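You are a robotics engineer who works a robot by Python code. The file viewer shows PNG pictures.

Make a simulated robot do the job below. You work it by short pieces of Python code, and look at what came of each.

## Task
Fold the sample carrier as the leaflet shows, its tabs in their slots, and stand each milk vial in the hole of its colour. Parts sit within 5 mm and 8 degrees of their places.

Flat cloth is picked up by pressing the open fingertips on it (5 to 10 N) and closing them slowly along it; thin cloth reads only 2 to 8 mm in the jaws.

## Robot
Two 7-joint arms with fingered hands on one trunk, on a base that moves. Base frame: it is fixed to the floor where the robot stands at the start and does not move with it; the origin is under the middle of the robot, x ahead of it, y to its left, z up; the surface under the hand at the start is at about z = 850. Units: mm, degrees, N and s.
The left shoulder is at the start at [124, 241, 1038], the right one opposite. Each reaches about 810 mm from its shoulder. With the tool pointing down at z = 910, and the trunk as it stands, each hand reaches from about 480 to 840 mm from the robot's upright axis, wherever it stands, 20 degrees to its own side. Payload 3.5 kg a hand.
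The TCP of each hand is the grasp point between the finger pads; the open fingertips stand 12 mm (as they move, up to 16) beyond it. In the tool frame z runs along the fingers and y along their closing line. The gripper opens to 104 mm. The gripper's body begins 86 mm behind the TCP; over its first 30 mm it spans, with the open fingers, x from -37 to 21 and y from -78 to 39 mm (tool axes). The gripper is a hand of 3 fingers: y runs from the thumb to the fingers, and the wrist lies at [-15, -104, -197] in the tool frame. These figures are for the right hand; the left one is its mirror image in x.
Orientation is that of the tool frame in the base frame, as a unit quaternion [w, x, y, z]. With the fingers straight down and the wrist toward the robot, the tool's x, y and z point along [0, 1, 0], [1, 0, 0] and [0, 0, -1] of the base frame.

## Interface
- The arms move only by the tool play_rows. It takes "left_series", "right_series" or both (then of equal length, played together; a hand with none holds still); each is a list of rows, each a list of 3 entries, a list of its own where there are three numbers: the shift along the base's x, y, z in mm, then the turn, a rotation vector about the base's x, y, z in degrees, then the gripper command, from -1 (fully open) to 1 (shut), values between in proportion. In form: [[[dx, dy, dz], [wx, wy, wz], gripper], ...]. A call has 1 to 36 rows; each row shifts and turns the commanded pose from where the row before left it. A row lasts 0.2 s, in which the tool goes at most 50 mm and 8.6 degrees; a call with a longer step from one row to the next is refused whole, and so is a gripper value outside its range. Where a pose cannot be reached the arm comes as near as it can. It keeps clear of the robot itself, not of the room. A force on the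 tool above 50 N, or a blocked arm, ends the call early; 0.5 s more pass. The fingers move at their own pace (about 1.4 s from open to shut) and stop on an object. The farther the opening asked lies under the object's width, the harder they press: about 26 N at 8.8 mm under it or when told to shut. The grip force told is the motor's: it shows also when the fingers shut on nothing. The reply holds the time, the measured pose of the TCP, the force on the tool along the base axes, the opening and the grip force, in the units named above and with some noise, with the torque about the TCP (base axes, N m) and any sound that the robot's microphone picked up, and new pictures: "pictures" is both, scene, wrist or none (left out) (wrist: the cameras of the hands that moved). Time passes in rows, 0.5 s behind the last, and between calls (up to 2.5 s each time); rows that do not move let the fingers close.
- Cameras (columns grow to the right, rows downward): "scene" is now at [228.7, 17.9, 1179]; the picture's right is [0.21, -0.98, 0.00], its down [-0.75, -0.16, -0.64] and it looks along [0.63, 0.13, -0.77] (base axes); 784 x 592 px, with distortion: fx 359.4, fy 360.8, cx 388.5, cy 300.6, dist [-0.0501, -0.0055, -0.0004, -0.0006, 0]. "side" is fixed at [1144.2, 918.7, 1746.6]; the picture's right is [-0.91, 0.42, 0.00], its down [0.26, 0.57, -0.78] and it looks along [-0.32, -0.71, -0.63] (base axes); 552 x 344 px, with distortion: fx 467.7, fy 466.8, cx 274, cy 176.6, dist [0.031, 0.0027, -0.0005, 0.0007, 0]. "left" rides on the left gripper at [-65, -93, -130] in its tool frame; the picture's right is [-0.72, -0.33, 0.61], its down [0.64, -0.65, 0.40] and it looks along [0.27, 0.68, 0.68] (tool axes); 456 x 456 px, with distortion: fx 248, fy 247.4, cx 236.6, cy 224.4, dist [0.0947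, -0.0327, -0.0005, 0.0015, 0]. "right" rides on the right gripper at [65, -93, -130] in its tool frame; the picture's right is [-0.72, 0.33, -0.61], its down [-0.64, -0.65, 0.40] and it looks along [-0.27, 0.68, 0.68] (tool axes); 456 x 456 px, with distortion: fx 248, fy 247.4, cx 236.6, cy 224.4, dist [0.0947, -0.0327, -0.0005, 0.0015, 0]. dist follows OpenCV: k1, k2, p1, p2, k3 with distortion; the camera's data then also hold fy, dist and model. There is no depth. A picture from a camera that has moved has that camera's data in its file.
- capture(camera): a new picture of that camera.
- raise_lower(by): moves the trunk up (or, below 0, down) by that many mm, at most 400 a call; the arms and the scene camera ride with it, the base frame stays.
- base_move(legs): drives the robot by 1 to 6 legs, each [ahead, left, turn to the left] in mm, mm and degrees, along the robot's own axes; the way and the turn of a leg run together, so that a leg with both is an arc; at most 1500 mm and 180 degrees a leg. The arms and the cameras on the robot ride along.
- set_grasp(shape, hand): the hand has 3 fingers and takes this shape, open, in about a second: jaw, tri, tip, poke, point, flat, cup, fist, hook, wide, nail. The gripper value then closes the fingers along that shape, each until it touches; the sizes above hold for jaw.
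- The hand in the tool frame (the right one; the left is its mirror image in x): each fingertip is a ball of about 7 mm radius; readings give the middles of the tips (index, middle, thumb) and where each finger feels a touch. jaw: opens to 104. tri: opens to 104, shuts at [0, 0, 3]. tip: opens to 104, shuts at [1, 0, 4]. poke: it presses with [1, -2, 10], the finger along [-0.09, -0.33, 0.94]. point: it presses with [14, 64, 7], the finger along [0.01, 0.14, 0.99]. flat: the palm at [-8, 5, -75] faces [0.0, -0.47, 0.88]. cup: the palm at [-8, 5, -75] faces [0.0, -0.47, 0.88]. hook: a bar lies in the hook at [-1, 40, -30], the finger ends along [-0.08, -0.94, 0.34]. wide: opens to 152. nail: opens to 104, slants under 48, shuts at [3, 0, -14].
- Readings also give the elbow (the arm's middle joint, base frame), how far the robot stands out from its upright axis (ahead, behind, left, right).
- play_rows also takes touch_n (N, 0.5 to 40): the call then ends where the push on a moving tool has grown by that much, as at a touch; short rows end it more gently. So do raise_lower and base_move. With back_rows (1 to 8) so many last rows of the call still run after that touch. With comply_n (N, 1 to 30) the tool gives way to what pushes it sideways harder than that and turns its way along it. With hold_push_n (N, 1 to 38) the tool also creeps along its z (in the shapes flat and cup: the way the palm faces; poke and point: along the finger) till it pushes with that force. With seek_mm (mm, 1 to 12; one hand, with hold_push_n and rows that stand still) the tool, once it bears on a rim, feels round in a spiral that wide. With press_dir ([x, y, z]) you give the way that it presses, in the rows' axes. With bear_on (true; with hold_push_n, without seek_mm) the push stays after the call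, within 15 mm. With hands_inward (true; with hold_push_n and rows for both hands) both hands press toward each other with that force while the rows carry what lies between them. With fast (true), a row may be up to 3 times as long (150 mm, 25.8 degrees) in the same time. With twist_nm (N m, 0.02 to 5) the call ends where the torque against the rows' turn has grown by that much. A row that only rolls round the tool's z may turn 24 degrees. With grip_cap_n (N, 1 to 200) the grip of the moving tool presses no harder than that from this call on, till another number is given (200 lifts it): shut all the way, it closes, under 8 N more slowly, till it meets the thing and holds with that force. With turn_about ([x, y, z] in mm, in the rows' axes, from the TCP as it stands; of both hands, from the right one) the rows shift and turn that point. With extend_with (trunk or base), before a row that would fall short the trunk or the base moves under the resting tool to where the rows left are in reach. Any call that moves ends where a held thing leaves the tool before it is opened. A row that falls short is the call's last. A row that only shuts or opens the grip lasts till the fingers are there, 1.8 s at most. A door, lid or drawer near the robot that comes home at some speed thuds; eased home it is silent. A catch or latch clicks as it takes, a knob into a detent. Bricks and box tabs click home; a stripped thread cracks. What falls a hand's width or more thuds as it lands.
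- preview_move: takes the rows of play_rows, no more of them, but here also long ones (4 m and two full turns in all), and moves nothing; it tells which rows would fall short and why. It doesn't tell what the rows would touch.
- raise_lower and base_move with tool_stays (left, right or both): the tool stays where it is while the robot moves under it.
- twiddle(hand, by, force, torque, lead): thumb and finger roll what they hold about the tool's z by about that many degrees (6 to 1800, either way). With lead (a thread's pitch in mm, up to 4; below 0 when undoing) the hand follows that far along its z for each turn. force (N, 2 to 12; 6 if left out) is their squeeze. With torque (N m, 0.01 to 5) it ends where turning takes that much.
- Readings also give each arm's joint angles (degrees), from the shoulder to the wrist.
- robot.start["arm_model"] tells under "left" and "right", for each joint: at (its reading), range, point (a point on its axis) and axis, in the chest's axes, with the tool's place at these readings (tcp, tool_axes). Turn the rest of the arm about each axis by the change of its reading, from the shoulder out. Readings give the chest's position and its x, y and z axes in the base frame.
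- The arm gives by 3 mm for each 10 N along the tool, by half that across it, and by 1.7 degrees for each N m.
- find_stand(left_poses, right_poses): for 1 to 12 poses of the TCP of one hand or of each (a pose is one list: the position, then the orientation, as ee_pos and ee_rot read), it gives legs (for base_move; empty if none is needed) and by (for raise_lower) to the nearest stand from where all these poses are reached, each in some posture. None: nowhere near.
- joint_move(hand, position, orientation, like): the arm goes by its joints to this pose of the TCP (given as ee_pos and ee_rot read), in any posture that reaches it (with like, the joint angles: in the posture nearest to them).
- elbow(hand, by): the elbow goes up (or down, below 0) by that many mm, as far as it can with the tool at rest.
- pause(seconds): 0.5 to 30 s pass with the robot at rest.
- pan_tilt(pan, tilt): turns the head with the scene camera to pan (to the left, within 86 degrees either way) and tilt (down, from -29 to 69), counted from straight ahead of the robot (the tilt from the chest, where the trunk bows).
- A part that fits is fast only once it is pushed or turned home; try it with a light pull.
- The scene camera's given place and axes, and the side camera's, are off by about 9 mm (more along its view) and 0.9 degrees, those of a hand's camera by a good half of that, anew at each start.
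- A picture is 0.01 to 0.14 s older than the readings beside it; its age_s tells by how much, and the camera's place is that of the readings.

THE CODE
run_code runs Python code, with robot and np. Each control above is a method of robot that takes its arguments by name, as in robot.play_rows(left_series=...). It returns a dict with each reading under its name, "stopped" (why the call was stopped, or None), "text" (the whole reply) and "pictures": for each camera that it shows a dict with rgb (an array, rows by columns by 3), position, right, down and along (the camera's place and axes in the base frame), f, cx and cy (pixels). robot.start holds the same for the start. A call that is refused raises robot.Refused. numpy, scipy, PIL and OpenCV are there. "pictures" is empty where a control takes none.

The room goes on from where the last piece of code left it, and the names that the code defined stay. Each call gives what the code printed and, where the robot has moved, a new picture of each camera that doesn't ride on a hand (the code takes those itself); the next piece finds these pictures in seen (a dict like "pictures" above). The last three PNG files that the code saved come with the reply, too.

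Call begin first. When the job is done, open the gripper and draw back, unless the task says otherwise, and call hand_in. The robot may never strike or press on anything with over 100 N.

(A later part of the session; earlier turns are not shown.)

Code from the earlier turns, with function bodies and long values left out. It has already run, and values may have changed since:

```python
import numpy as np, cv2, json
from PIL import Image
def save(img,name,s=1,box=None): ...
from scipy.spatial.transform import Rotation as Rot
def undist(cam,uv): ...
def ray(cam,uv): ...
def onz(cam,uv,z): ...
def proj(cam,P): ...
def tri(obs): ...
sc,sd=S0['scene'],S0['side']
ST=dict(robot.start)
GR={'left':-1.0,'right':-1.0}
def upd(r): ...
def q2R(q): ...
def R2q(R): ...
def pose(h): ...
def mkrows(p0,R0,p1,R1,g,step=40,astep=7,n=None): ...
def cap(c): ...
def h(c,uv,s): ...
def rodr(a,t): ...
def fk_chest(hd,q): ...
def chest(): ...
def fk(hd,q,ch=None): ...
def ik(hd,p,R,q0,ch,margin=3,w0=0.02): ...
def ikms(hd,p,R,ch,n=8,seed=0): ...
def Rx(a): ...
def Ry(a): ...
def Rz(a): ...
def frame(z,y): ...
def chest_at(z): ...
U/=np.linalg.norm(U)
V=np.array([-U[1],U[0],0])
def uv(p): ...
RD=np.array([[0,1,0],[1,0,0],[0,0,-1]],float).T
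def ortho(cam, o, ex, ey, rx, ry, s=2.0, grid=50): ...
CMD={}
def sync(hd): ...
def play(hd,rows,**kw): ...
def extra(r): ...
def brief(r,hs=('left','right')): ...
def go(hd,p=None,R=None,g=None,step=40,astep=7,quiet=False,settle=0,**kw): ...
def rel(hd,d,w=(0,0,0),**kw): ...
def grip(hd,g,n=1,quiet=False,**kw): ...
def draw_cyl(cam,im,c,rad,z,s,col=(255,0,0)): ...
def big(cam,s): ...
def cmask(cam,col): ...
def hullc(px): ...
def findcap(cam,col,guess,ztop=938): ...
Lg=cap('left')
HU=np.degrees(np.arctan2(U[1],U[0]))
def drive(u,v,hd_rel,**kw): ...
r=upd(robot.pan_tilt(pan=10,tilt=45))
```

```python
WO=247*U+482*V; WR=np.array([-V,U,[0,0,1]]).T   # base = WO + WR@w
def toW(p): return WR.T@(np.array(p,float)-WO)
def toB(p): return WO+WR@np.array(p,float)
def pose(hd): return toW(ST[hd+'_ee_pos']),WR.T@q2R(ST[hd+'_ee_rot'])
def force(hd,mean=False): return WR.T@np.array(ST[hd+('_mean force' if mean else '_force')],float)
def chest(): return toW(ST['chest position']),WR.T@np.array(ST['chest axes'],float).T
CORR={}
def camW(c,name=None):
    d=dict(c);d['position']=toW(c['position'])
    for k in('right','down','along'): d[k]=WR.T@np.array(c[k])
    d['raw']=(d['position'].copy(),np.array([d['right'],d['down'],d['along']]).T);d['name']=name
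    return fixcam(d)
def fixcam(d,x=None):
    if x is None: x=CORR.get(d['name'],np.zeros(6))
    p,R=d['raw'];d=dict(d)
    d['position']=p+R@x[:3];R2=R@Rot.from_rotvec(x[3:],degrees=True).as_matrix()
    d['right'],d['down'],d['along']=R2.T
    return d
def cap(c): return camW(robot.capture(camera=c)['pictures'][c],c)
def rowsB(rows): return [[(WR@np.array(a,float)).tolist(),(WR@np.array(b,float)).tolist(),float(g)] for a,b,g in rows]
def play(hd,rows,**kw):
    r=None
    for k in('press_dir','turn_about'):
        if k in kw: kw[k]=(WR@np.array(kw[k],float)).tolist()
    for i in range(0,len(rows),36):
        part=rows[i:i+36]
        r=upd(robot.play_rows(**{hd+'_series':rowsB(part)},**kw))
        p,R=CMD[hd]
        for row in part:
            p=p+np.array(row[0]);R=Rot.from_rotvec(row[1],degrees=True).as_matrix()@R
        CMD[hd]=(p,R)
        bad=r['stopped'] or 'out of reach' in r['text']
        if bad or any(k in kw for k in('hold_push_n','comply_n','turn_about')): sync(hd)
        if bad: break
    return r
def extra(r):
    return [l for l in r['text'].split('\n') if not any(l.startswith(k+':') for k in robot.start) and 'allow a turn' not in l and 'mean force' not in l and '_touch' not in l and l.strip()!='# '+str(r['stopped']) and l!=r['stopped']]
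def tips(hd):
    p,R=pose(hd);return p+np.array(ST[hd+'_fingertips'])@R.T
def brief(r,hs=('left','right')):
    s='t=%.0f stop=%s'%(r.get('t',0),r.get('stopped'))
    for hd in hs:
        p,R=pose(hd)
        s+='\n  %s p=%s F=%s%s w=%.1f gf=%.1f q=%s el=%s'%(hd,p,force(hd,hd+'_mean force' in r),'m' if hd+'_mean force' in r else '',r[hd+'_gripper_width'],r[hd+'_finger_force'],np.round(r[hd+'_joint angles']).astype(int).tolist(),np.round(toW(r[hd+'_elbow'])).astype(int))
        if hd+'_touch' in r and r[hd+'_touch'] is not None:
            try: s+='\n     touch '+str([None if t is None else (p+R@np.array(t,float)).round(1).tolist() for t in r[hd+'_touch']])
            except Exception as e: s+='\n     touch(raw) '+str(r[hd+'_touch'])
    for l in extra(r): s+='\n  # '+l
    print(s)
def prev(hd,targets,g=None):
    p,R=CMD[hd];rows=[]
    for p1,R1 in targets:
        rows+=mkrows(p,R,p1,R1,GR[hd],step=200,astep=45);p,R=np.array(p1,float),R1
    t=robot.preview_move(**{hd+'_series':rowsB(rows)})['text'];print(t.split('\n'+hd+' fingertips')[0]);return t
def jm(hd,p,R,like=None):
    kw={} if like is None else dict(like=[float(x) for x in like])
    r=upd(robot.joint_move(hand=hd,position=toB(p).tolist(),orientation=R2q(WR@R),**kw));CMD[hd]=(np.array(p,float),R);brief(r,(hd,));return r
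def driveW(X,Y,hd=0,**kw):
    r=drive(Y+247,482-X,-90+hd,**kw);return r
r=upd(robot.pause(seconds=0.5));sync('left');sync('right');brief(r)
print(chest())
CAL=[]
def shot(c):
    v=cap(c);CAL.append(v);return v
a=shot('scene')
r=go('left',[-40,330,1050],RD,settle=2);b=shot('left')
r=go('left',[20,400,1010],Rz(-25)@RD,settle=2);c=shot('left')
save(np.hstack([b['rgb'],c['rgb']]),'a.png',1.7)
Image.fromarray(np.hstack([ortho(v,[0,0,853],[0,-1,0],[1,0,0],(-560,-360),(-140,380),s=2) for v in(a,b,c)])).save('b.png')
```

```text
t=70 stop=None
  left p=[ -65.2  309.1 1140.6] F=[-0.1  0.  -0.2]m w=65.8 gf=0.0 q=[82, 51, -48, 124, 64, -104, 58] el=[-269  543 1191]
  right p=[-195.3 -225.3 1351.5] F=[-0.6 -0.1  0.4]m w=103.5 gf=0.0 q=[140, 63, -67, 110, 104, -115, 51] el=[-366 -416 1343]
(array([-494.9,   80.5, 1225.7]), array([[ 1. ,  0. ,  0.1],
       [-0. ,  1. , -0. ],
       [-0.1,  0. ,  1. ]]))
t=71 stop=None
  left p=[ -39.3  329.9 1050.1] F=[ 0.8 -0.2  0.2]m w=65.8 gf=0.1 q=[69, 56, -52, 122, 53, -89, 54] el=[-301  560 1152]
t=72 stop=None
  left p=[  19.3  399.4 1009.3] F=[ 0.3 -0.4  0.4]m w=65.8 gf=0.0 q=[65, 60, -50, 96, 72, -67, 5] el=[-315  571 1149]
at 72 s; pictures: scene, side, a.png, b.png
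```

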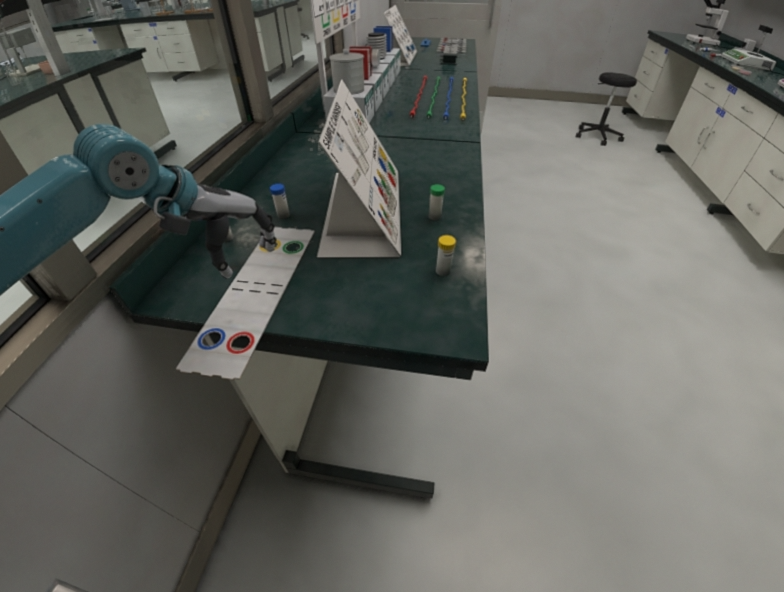

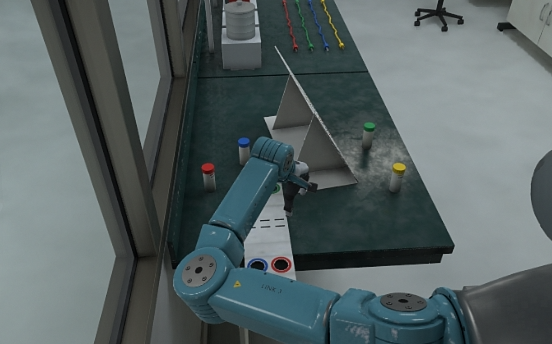

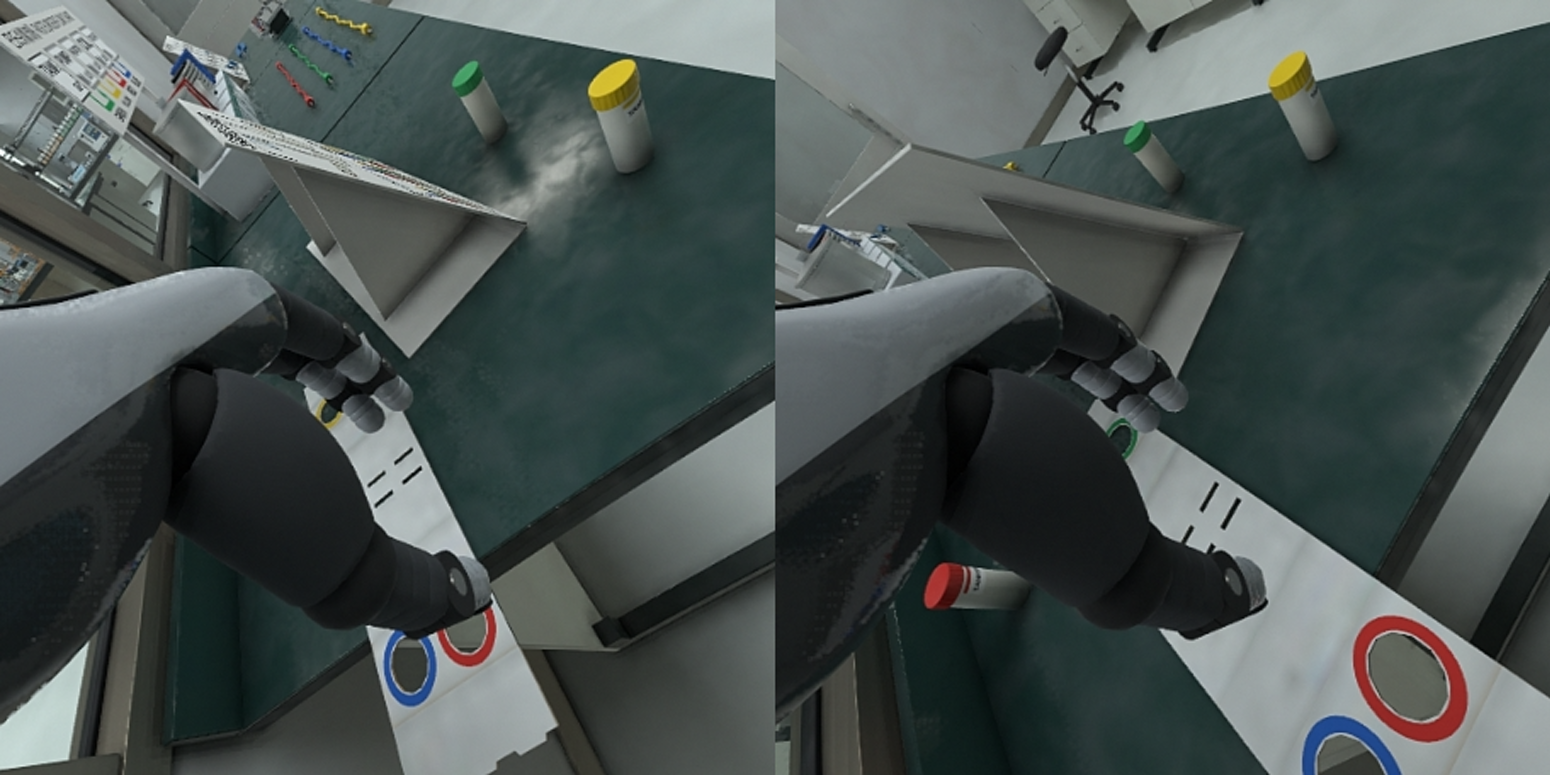

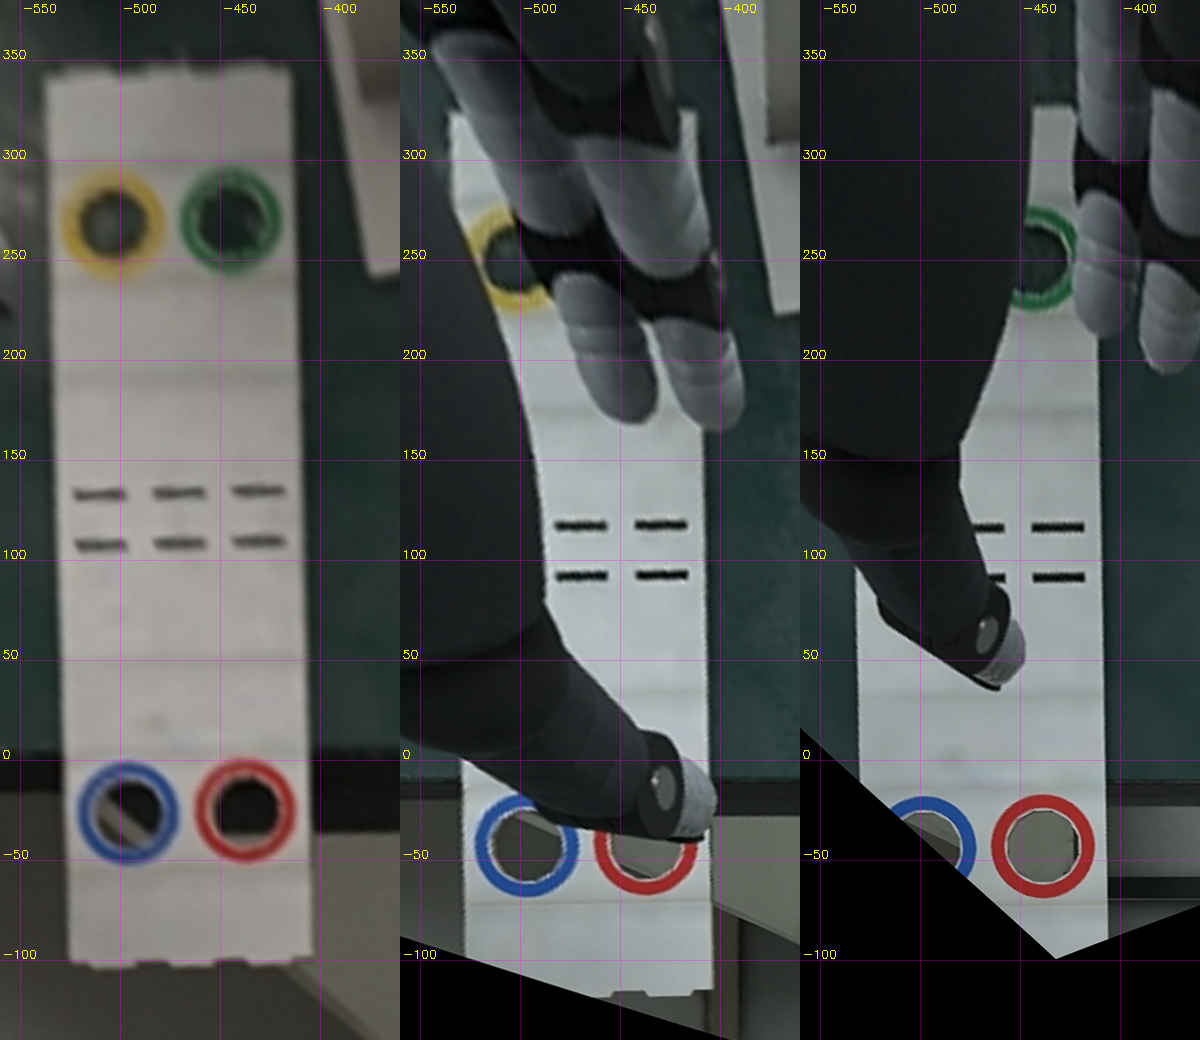

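```python
prev('left',[([105,469,930],RD),([105,469,864],RD),([50,450,864],Rz(15)@RD),([45,390,864],Rz(45)@RD)])
r=go('left',[40,420,980],Rz(0)@RD)
r=go('left',[105,469,930],RD,settle=2);d=shot('left')
r=go('left',[105,469,878],RD,step=15,settle=1);e=shot('left')
save(np.hstack([d['rgb'],e['rgb']]),'a.png',1.7)
```

```text
every row is in reach
t=73 stop=None
  left p=[ 40.2 418.6 979.7] F=[-0.1  0.2 -0.4] w=65.8 gf=0.1 q=[64, 57, -54, 97, 53, -68, 36] el=[-313  565 1138]
t=74 stop=None
  left p=[105.7 467.7 929.4] F=[ 0.3 -0.1 -0.2]m w=65.8 gf=0.0 q=[65, 47, -54, 69, 56, -57, 17] el=[-276  526 1122]
t=75 stop=None
  left p=[104.9 468.4 876.9] F=[-0.1  0.7 -1. ] w=65.8 gf=0.0 q=[61, 44, -54, 63, 55, -50, 16] el=[-273  517 1104]
at 75 s; pictures: scene, side, a.png
```

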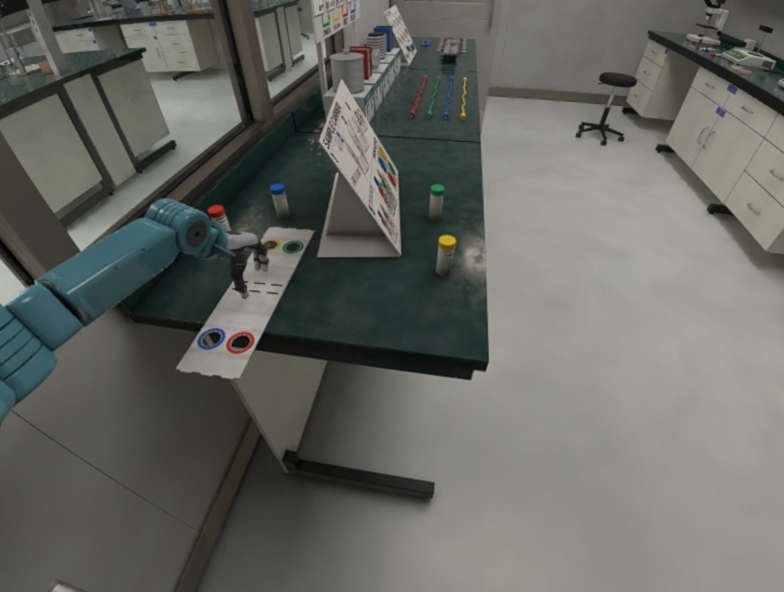

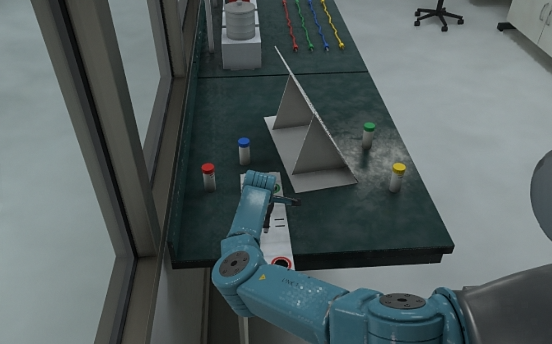

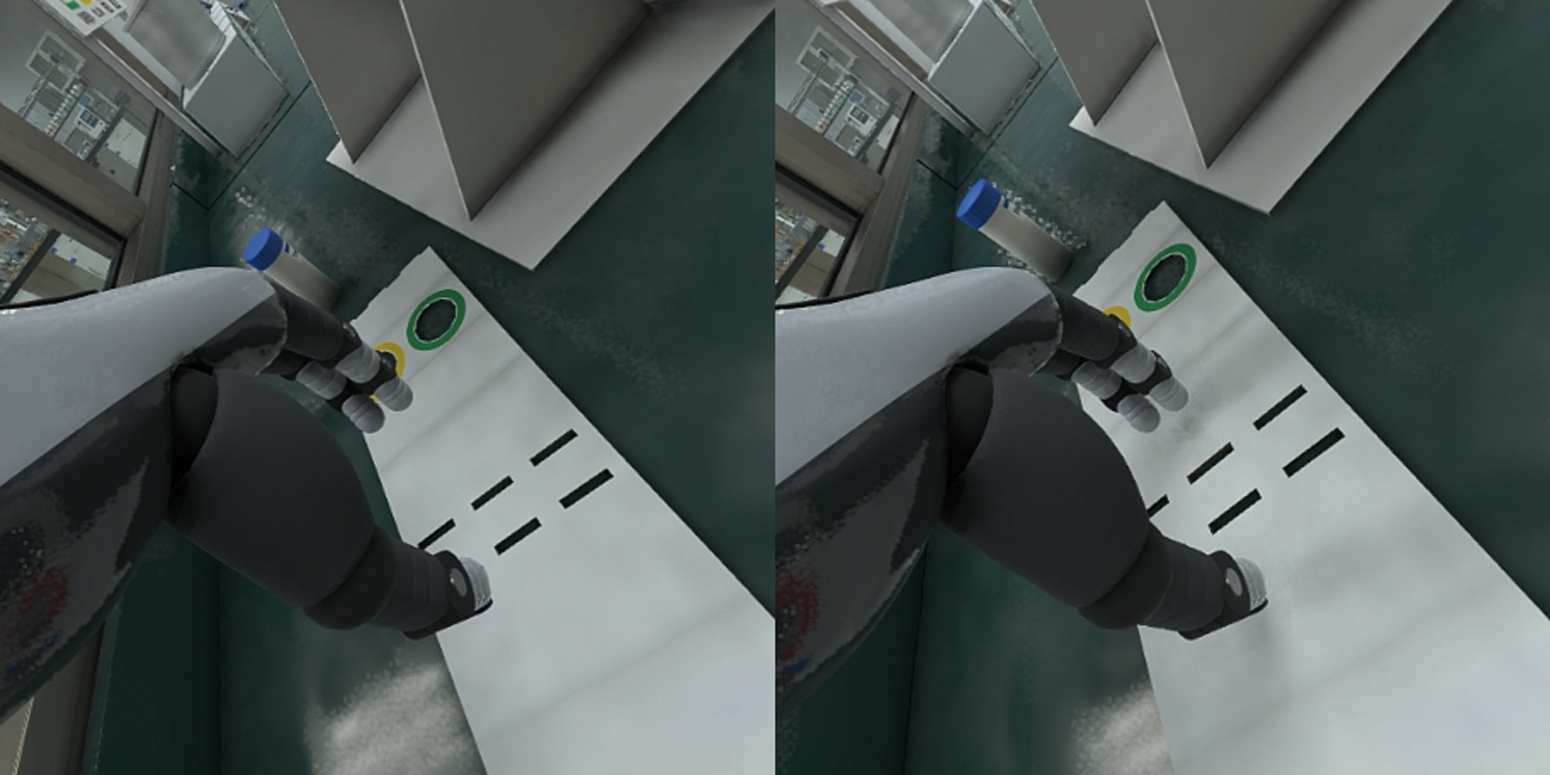

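```python
r=go('left',[105,469,858],RD,step=1.5,touch_n=3)
r=grip('left',GR['left'],n=5,hold_push_n=5)
f0=shot('left')
p,R=CMD['left']
r=go('left',[80,460,p[2]],Rz(8)@RD,step=5,astep=2,hold_push_n=5)
f1=cap('left')
save(np.hstack([f0['rgb'],f1['rgb']]),'a.png',1.7)
```

```text
t=78 stop=stopped in row 12 (left hand): the force on the tool changed by as much as was asked; the commanded pose now lies on the row's line, as far along as the tool got
  left p=[105.5 467.4 864.6] F=[-0.1  0.2  0.5] w=66.3 gf=0.1 q=[60, 44, -54, 62, 55, -49, 15] el=[-277  511 1097]
     touch [None, [145.7, 476.3, 853.0], None]
t=80 stop=None
  left p=[105.7 468.5 864.1] F=[-0.3  0.2  3.6]m w=66.3 gf=0.0 q=[60, 44, -54, 62, 54, -48, 15] el=[-277  515 1099]
     touch [None, [146.4, 477.6, 852.6], [59.0, 465.5, 852.8]]
t=81 stop=None
  left p=[ 79.8 458.8 865.3] F=[-0.3  0.8  5.2] w=62.7 gf=0.1 q=[56, 47, -54, 74, 44, -55, 34] el=[-296  526 1091]
     touch [[120.4, 455.1, 853.4], [118.1, 472.6, 853.2], None]
at 81 s; pictures: scene, side, a.png
```

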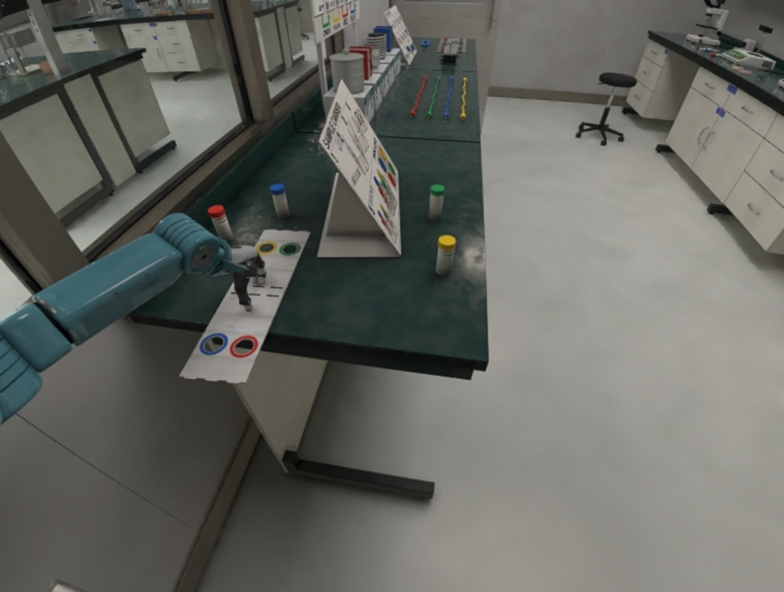

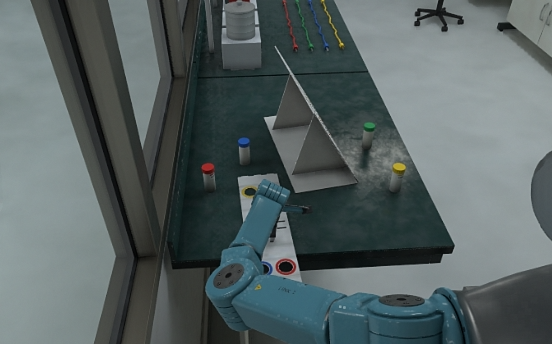

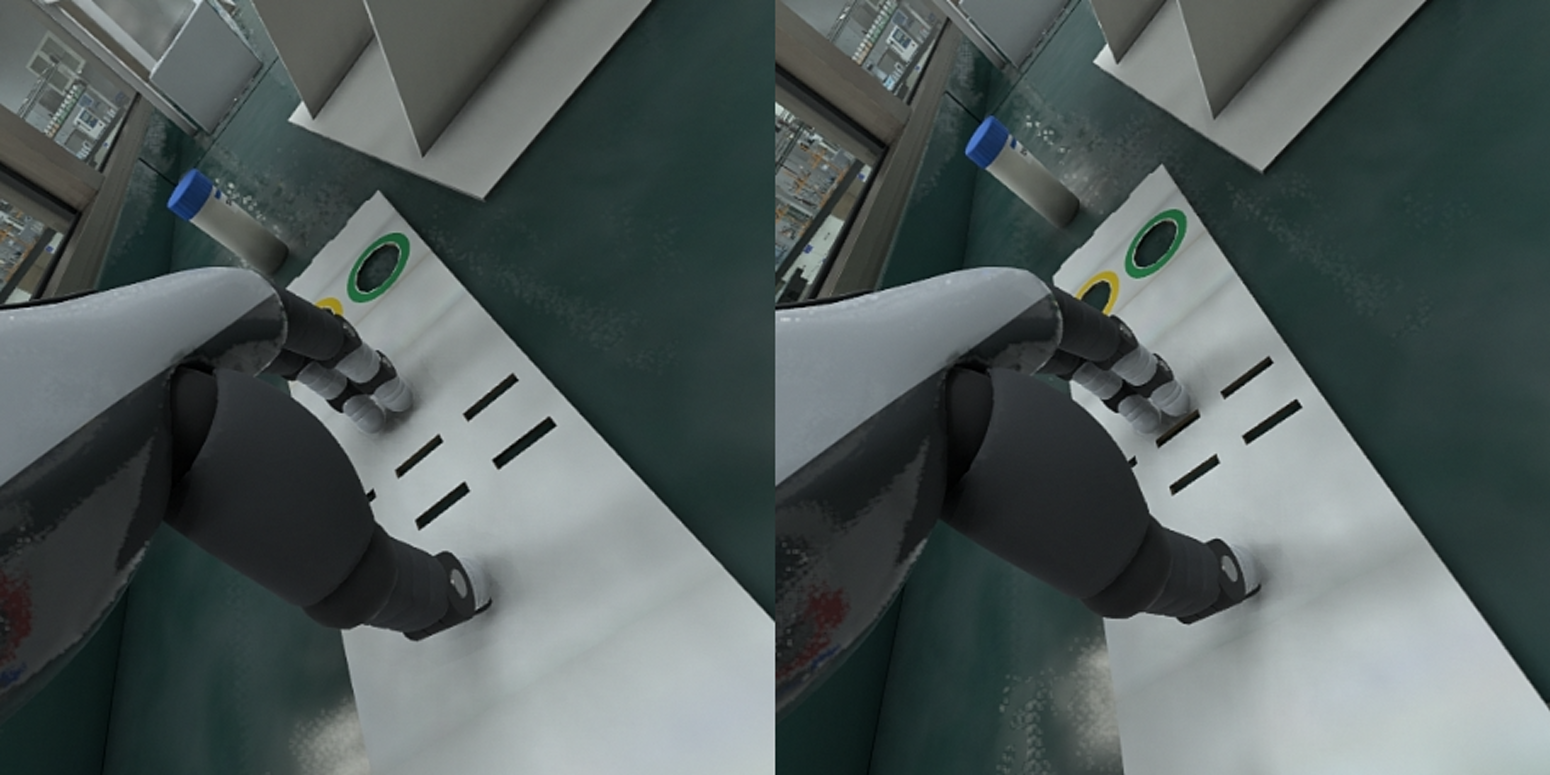

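```python
r=rel('left',[0,0,60],step=15)
r=go('left',[-60,440,1000],Rz(20)@RD,settle=2);a=cap('left')
r=go('left',[-100,380,1060],Rz(10)@RD,settle=2);b=cap('left');s=cap('scene')
Image.fromarray(np.hstack([ortho(v,[0,0,853],[0,-1,0],[1,0,0],(-660,-340),(-160,380),s=1.6) for v in(a,b,s)])).save('b.png')
RF=frame([1,0,0],[0,0,1])
def RP(yaw=0,pitch=0,roll=0): return Rz(yaw)@Ry(pitch)@Rx(roll)@RF
def chestW(X,Y,z,hd=0):
    c,C=chest_at(z);return np.array([X,Y,0])+Rz(hd)@c,Rz(hd)@C
def follow(hd,q,path,ch,show=True):
    ok=True
    for p,R in path:
        q,e,an=ik(hd,np.array(p,float),R,q,ch)
        if show: print('   ',np.round(q).astype(int).tolist(),'e %.0f %.0f'%(e,an),'el',fk(hd,q,ch)[2][3].round())
        ok&=e<2 and an<1
    return ok,q
ch=chestW(-720,190,1100)
path=[([-110,415,852],RP(25)),([-230,415,852],RP(15)),([-230,410,852],RP(-20)),([-150,390,852],RP(-50)),([-25,370,852],RP(-65))]
for q in ikms('left',np.array(path[0][0],float),path[0][1],ch,n=8):
    print(np.round(q));follow('left',q,path,ch)
```

```text
t=82 stop=None
  left p=[ 80.7 458.5 921.6] F=[-0.8  0.5  0.1] w=69.7 gf=0.1 q=[60, 50, -52, 80, 47, -62, 34] el=[-292  538 1112]
t=84 stop=None
  left p=[-58.7 441.1 995.8] F=[-0.5  0.   0.5]m w=69.7 gf=0.1 q=[54, 71, -47, 123, 46, -83, 66] el=[-374  597 1158]
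t=85 stop=None
  left p=[ -98.8  379.2 1056.7] F=[-0.3 -0.1  0.1]m w=69.7 gf=0.0 q=[61, 68, -43, 135, 56, -94, 64] el=[-353  593 1166]
[ 18.  -3. -12.  81.  35.  54. -49.]
    [18, -3, -12, 81, 35, 54, -49] e 0 0 el [-564.  407.  797.]
    [-5, 8, -16, 105, 35, 52, -43] e 0 0 el [-686.  462.  802.]
    [0, 37, -24, 103, 34, 53, -9] e 0 0 el [-648.  601.  847.]
    [34, 39, -43, 70, 19, 67, 33] e 0 0 el [-510.  607.  872.]
    [66, 15, -46, 11, 1, 87, 55] e 20 9 el [-368.  491.  929.]
[  55.   28.  -88.   81.  -77. -103.  113.]
    [55, 28, -88, 81, -77, -103, 113] e 0 0 el [-429.  548.  886.]
    [48, 42, -97, 105, -90, -109, 109] e 0 0 el [-482.  611.  892.]
    [57, 56, -107, 103, -101, -92, 145] e 0 0 el [-491.  666.  951.]
    [89, 40, -144, 83, -92, -99, 169] e 15 10 el [-387.  613. 1012.]
    [87, 36, -126, 73, -90, -76, 169] e 43 33 el [-375.  591. 1003.]
[ 18.  -4. -11.  81.  33.  54. -47.]
    [18, -4, -11, 81, 33, 54, -47] e 0 0 el [-565.  402.  798.]
    [-5, 6, -15, 105, 33, 52, -41] e 0 0 el [-688.  456.  802.]
    [0, 36, -22, 103, 33, 52, -8] e 0 0 el [-651.  597.  845.]
    [34, 39, -41, 70, 18, 67, 33] e 0 0 el [-511.  605.  870.]
    [66, 15, -45, 11, 0, 87, 55] e 20 9 el [-368.  491.  929.]
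[ 18. -20.   9.  81.   1.  49. -27.]
    [18, -20, 9, 81, 1, 49, -27] e 0 0 el [-567.  332.  813.]
    [-8, -12, 1, 105, 2, 46, -16] e 0 0 el [-697.  367.  811.]
    [-5, 20, -6, 103, 5, 47, 14] e 0 0 el [-679.  529.  816.]
    [27, 30, -22, 70, -2, 65, 45] e 0 0 el [-528.  573.  842.]
    [65, 14, -29, 11, -16, 87, 57] e 20 9 el [-368.  491.  929.]
at 85 s; pictures: scene, side, b.png
```

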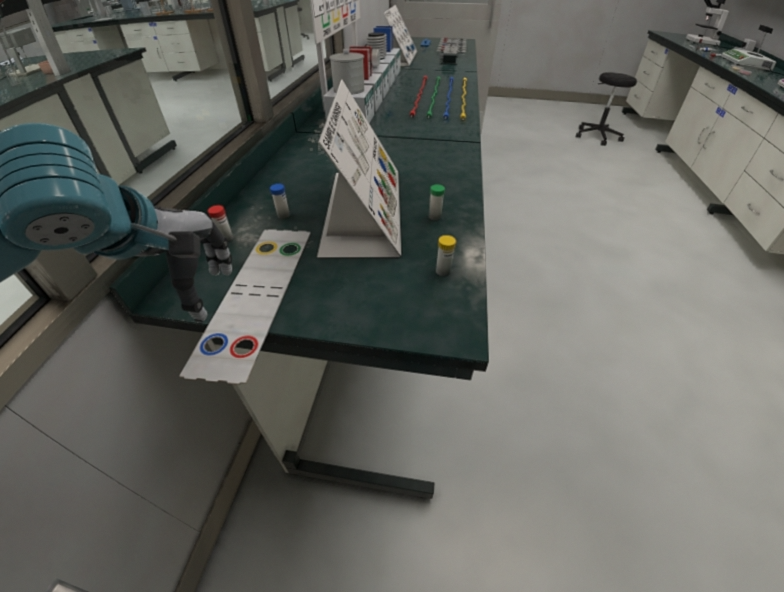

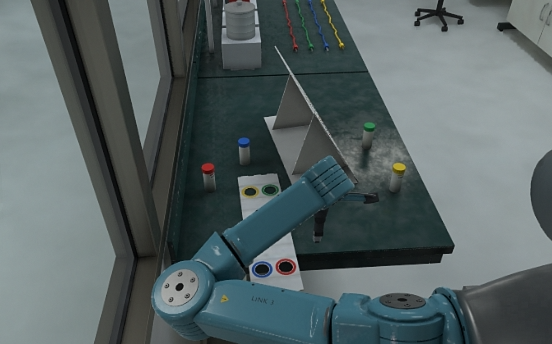

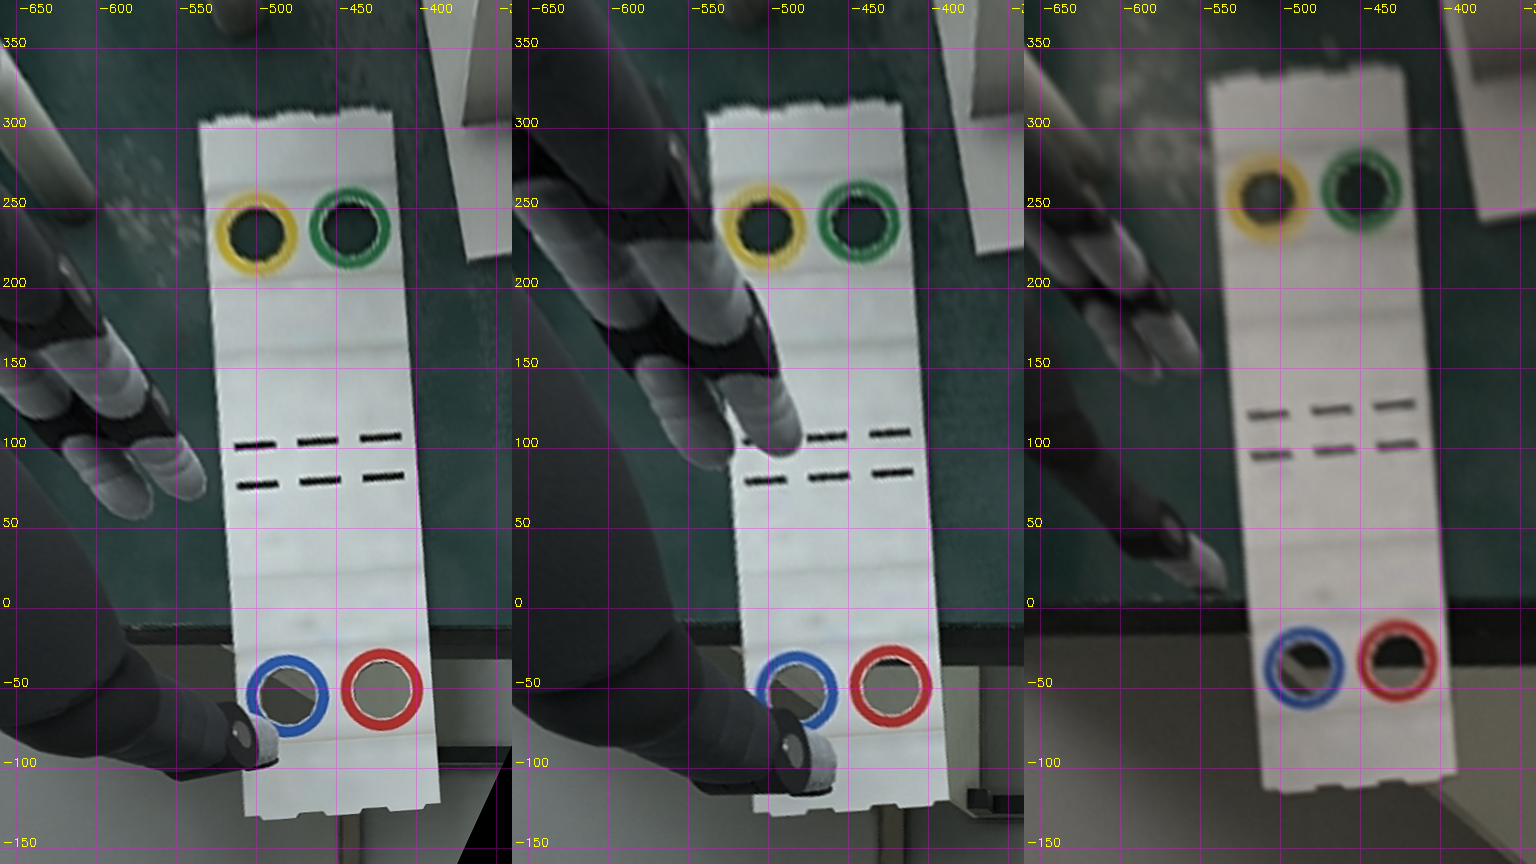

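```python
print('wall floor',onz(s,(185,585),0),onz(s,(250,435),0),'splash',onz(s,(133,318),850))
print('sill',tri([(s,(111,291)),(camW(sd,'side'),(503/3,722/3))]))
ch=chestW(-670,190,1090)
path=[([-112,447,852],RP(20,8)),([-235,440,852],RP(16,8)),([-235,420,852],RP(-5,8)),([-165,400,852],RP(-24,8)),([-113,385,852],RP(-36,8))]
q=np.array([15,-10,0,90,10,50,-30.])
follow('left',q,path,ch)
follow('left',q,[([-260,400,930],RP(20,8))],ch)
follow('left',q,[([-260,400,1000],RP(10,30))],ch)
print(ST['left_joint angles'])
```

```text
wall floor [-375.3  743.1    0. ] [130.9 745.   -0. ] splash [ -5.5 685.5 850. ]
sill (array([  0.9, 698.1, 922.3]), array([3.9, 3.9]))
    [3, -13, 3, 105, 14, 29, -30] e 0 0 el [-593.  366.  791.]
    [-22, -7, -2, 122, 14, 36, -24] e 0 0 el [-716.  392.  827.]
    [-22, 13, -4, 122, 17, 35, -9] e 0 0 el [-713.  499.  832.]
    [-3, 31, -11, 110, 18, 34, 8] e 0 0 el [-614.  580.  827.]
    [15, 38, -23, 96, 15, 40, 23] e 0 0 el [-533.  606.  839.]
    [-30, -16, -14, 137, 10, 30, -37] e 0 0 el [-742.  340.  860.]
    [-9, 4, -38, 141, 72, 49, -107] e 49 21 el [-658.  434.  798.]
[61.0, 68.5, -43.0, 134.8, 55.7, -94.0, 64.4]
at 85 s; pictures: none, as the robot has not moved
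```

```python
r=driveW(-700,80,0)
r=upd(robot.raise_lower(by=-110));sync('left');sync('right');brief(r);print(chest()[0])
ch=chest()
tp,tR=np.array([-230,330,900.]),RP(15,10)
q1,e,an=ik('left',tp,tR,np.array([-10,0,-10,115,14,30,-30.]),ch);print(q1,e,an)
q0=np.array(ST['left_joint angles'])
for t in np.linspace(0,1,9):
    p,R,pts=fk('left',q0+(q1-q0)*t,ch);print(p,pts[3],pts[6])
```

```text
now uv [ 329.6 1181.3] hd -90.40927472558529 stop None [] [503.0, 240.0, 586.0, 569.0]
t=89 stop=None
  left p=[-265.   382.4  947.7] F=[-0.6 -1.7 -0.1] w=69.7 gf=0.1 q=[52, 68, -25, 142, 57, -100, 64] el=[-505  597 1034]
  right p=[-361.  -223.4 1243.5] F=[ 0.1 -0.7  0.6] w=103.5 gf=0.0 q=[156, 66, -74, 114, 110, -115, 54] el=[-522 -424 1236]
[-624.7   83.1 1114.8]
[-15.7  -8.1  -1.9 123.4  19.   24.5 -30.6] 0.0015291266648944529 0.0011551466373543055
[-265.6  382.8  946.6] [-504.7  599.  1033.2] [-338.5  385.1 1100. ]
[-236.5  306.7  931.4] [-494.3  575.4  983.2] [-318.7  356.9 1071.3]
[-216.3  243.7  931.3] [-498.8  545.3  933.2] [-306.5  332.9 1044.2]
[-199.5  202.5  941.2] [-517.5  509.4  887.7] [-300.7  315.4 1017.7]
[-184.2  187.9  952.8] [-548.2  468.8  850.7] [-301.2  305.2  989.8]
[-173.   199.9  957.4] [-587.9  424.3  825.3] [-309.1  301.5  959.1]
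[-172.2  233.8  949.3] [-632.4  377.3  813.7] [-326.   301.8  925.3]
[-189.4  280.8  928.3] [-677.6  328.9  816.6] [-353.4  303.1  890. ]
[-230.  330.  900.] [-718.8  280.3  833.3] [-391.7  302.2  856.3]
at 89 s; pictures: scene, side
```

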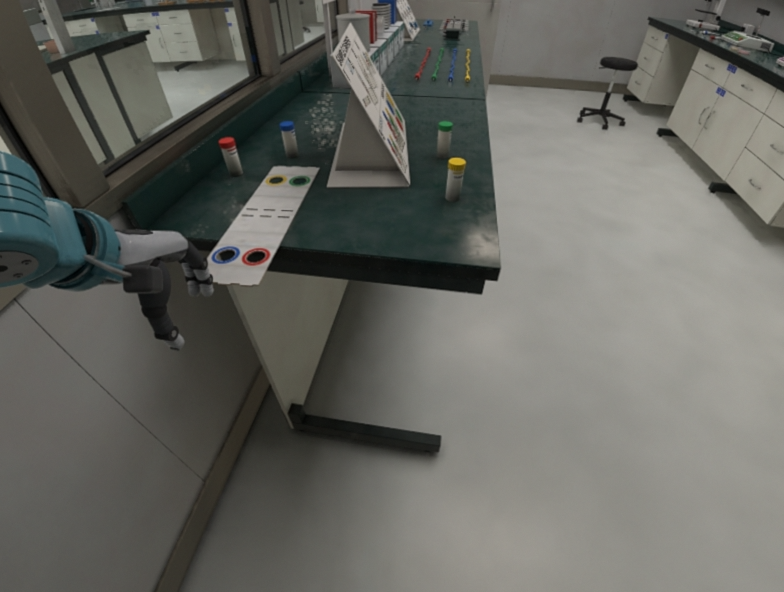

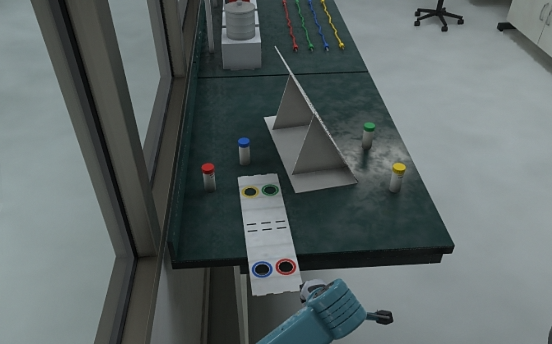

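```python
tp,tR=np.array([-215,400,900.]),RP(12,10)
q1,e,an=ik('left',tp,tR,np.array([-10,10,-15,115,25,30,-30.]),ch);print(q1,e,an)
r=jm('left',tp,tR,like=q1)
r=driveW(-680,150,0)
brief(r)
a=cap('left');save(a,'a.png',2)
```

```text
[-13.    6.5   5.6 121.4  33.9  22.8 -28.8] 0.0022591559730037454 0.0015544268043931832
Traceback (most recent call last):
  File "code28", line 4, in <module>
    r=jm('left',tp,tR,like=q1)
  File "code22", line 58, in jm
    r=upd(robot.joint_move(hand=hd,position=toB(p).tolist(),orientation=R2q(WR@R),**kw));CMD[hd]=(np.array(p,float),R);brief(r,(hd,));return r
          ~~~~~~~~~~~~~~~~^^^^^^^^^^^^^^^^^^^^^^^^^^^^^^^^^^^^^^^^^^^^^^^^^^^^^^^^^^^^^
Refused: it found no way there; nothing moved
at 89 s; pictures: scene, side
```

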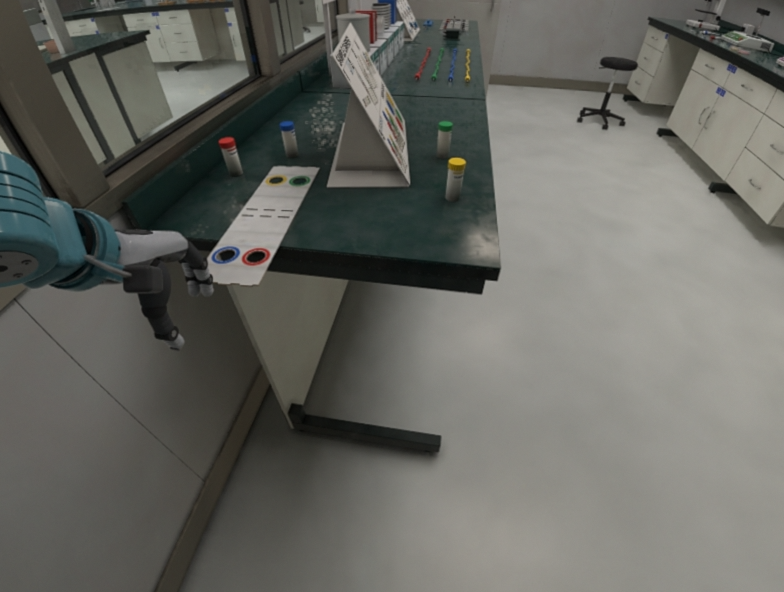

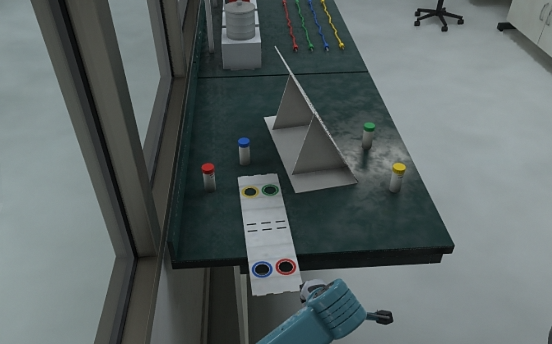

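```python
r=upd(robot.elbow(hand='left',by=-100));brief(r,('left',));sync('left')
prev('left',[([-220,380,940],RP(10,55)),([-210,380,920],RP(10,30)),([-210,380,900],RP(10,10))])
r=go('left',[-220,380,940],RP(10,55))
r=upd(robot.elbow(hand='left',by=-100));brief(r,('left',))
```

```text
t=90 stop=None
  left p=[-263.   381.4  946.7] F=[ 0.5  0.4 -0.5] w=69.7 gf=0.1 q=[42, 52, -9, 142, 49, -114, 53] el=[-485  559  961]
  # left hand out of reach, approached as far as the arm can: row 1
left hand would fall short: row 1, 2, 3 (row 1: joint 4 at its end (1 is at the shoulder); short by 38.0 mm and 32.0 degrees; another posture of the arm reaches the last pose; with extend_with the robot looks for a place from which the rows are in reach)
t=90 stop=None
  left p=[-256.9  382.2  946.6] F=[0.2 0.4 0.4] w=69.7 gf=0.0 q=[40, 54, -10, 144, 45, -110, 54] el=[-492  565  967]
  # left hand out of reach, approached as far as the arm can: row 2 (row 2: joint 4 at its end (1 is at the shoulder); short by 5.0 mm and 5.0 degrees)
t=91 stop=None
  left p=[-257.2  382.2  946.4] F=[ 0.8 -1.4 -0.5] w=69.7 gf=0.0 q=[38, 46, -6, 144, 40, -115, 47] el=[-487  536  934]
  # left hand out of reach, approached as far as the arm can: row 1
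at 91 s; pictures: scene, side
```

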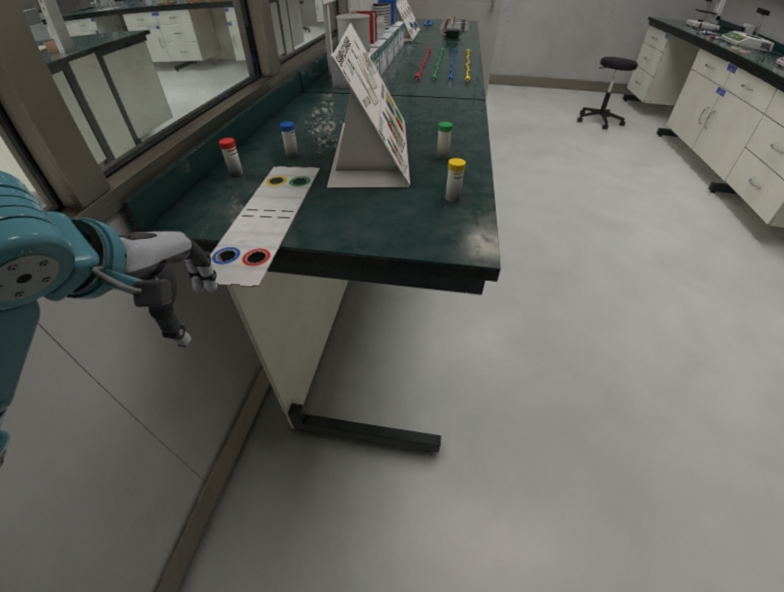

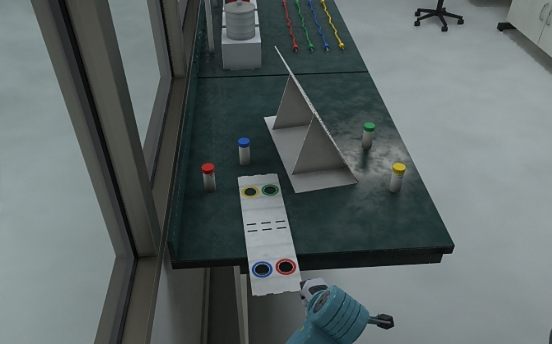

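```python
sync('left')
T=[([-150,320,960],RP(5,75)),([-100,300,940],RP(5,45)),([-110,300,900],RP(5,10))]
t=prev('left',T)
if t.startswith('every'):
    for p,R in T: r=go('left',p,R)
```

```text
every row is in reach
t=93 stop=None
  left p=[-149.3  318.7  959.3] F=[ 0.1  0.  -0.7] w=69.7 gf=0.0 q=[55, 42, -31, 129, 27, -99, 48] el=[-424  511  960]
t=94 stop=None
  left p=[-98.3 300.1 939.6] F=[-0.8  0.1  0. ] w=69.7 gf=0.1 q=[39, 41, -39, 127, -17, -68, 61] el=[-473  505  906]
t=96 stop=None
  left p=[-108.3  300.   897.6] F=[-0.2  0.3  0.7] w=70.2 gf=0.1 q=[22, 34, -42, 105, -94, -54, 114] el=[-536  476  859]
at 96 s; pictures: scene, side
```

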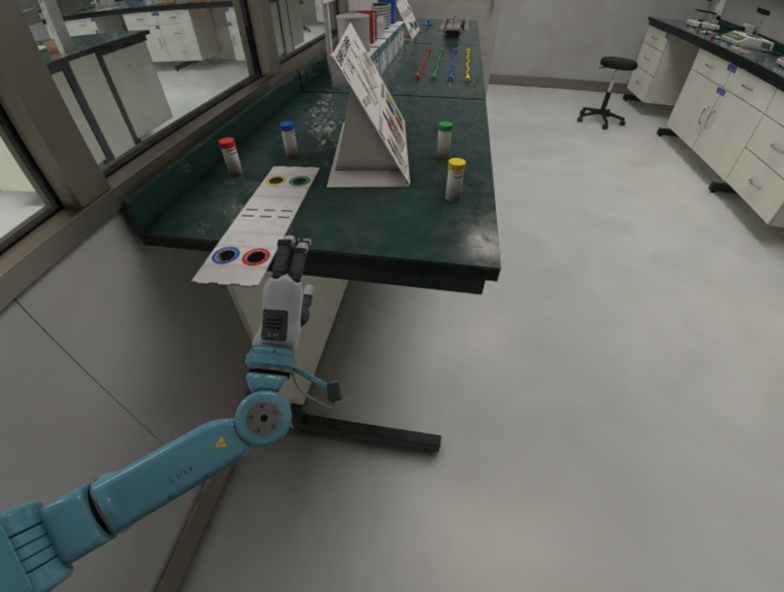

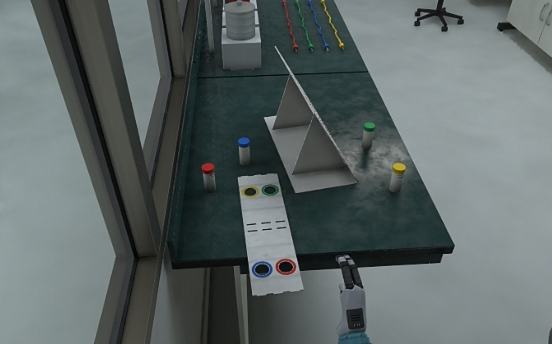

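```python
r=go('left',[-200,330,870],RP(12,8))
r=driveW(-690,150,0);brief(r)
r=upd(robot.elbow(hand='left',by=-60));brief(r,('left',));sync('left')
path=[([-170,440,852],RP(20,8)),([-112,447,852],RP(20,8)),([-235,440,852],RP(16,8)),([-235,420,852],RP(-5,8)),([-165,400,852],RP(-24,8)),([-113,385,852],RP(-36,8))]
t=prev('left',path)
follow('left',np.array(ST['left_joint angles']),path,chest())
```

```text
t=97 stop=None
  left p=[-199.6  328.7  868.8] F=[0.9 0.8 0.1] w=70.2 gf=0.0 q=[8, 38, -43, 112, -102, -69, 114] el=[-600  493  860]
now uv [ 397.2 1170.1] hd -90.00927472558529 stop None [] [521.0, 240.0, 487.0, 574.0]
t=98 stop=None
  left p=[-192.6  403.2  869.2] F=[-0.2  0.7  0.4] w=70.2 gf=0.1 q=[8, 38, -43, 112, -102, -69, 114] el=[-594  564  862]
  right p=[-347.7 -152.7 1242.2] F=[ 0.  -0.3  0.6] w=103.5 gf=0.0 q=[156, 66, -74, 114, 110, -115, 54] el=[-509 -352 1236]
t=99 stop=None
  left p=[-192.4  402.9  869.5] F=[-1.7 -0.4 -0.5] w=70.2 gf=0.0 q=[-6, 17, -18, 112, -125, -44, 126] el=[-661  472  828]
  # left hand out of reach, approached as far as the arm can: row 1
left hand would fall short: row 6 (row 6: joint 7 at its end (1 is at the shoulder); short by 14.0 mm and 3.0 degrees; another posture of the arm reaches the last pose; with extend_with the robot looks for a place from which the rows are in reach)
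    [-1, 14, -15, 104, -125, -48, 126] e 0 0 el [-638.  459.  820.]
    [9, 13, -15, 94, -124, -46, 127] e 0 0 el [-583.  455.  816.]
    [-14, 20, -15, 112, -127, -52, 130] e 0 0 el [-696.  490.  843.]
    [-13, 38, -19, 111, -129, -51, 150] e 0 0 el [-676.  569.  879.]
    [16, 52, -44, 96, -126, -55, 169] e 0 0 el [-563.  618.  914.]
    [83, 47, -133, 84, -90, -87, 169] e 5 4 el [-398.  601. 1020.]
at 99 s; pictures: scene, side
```

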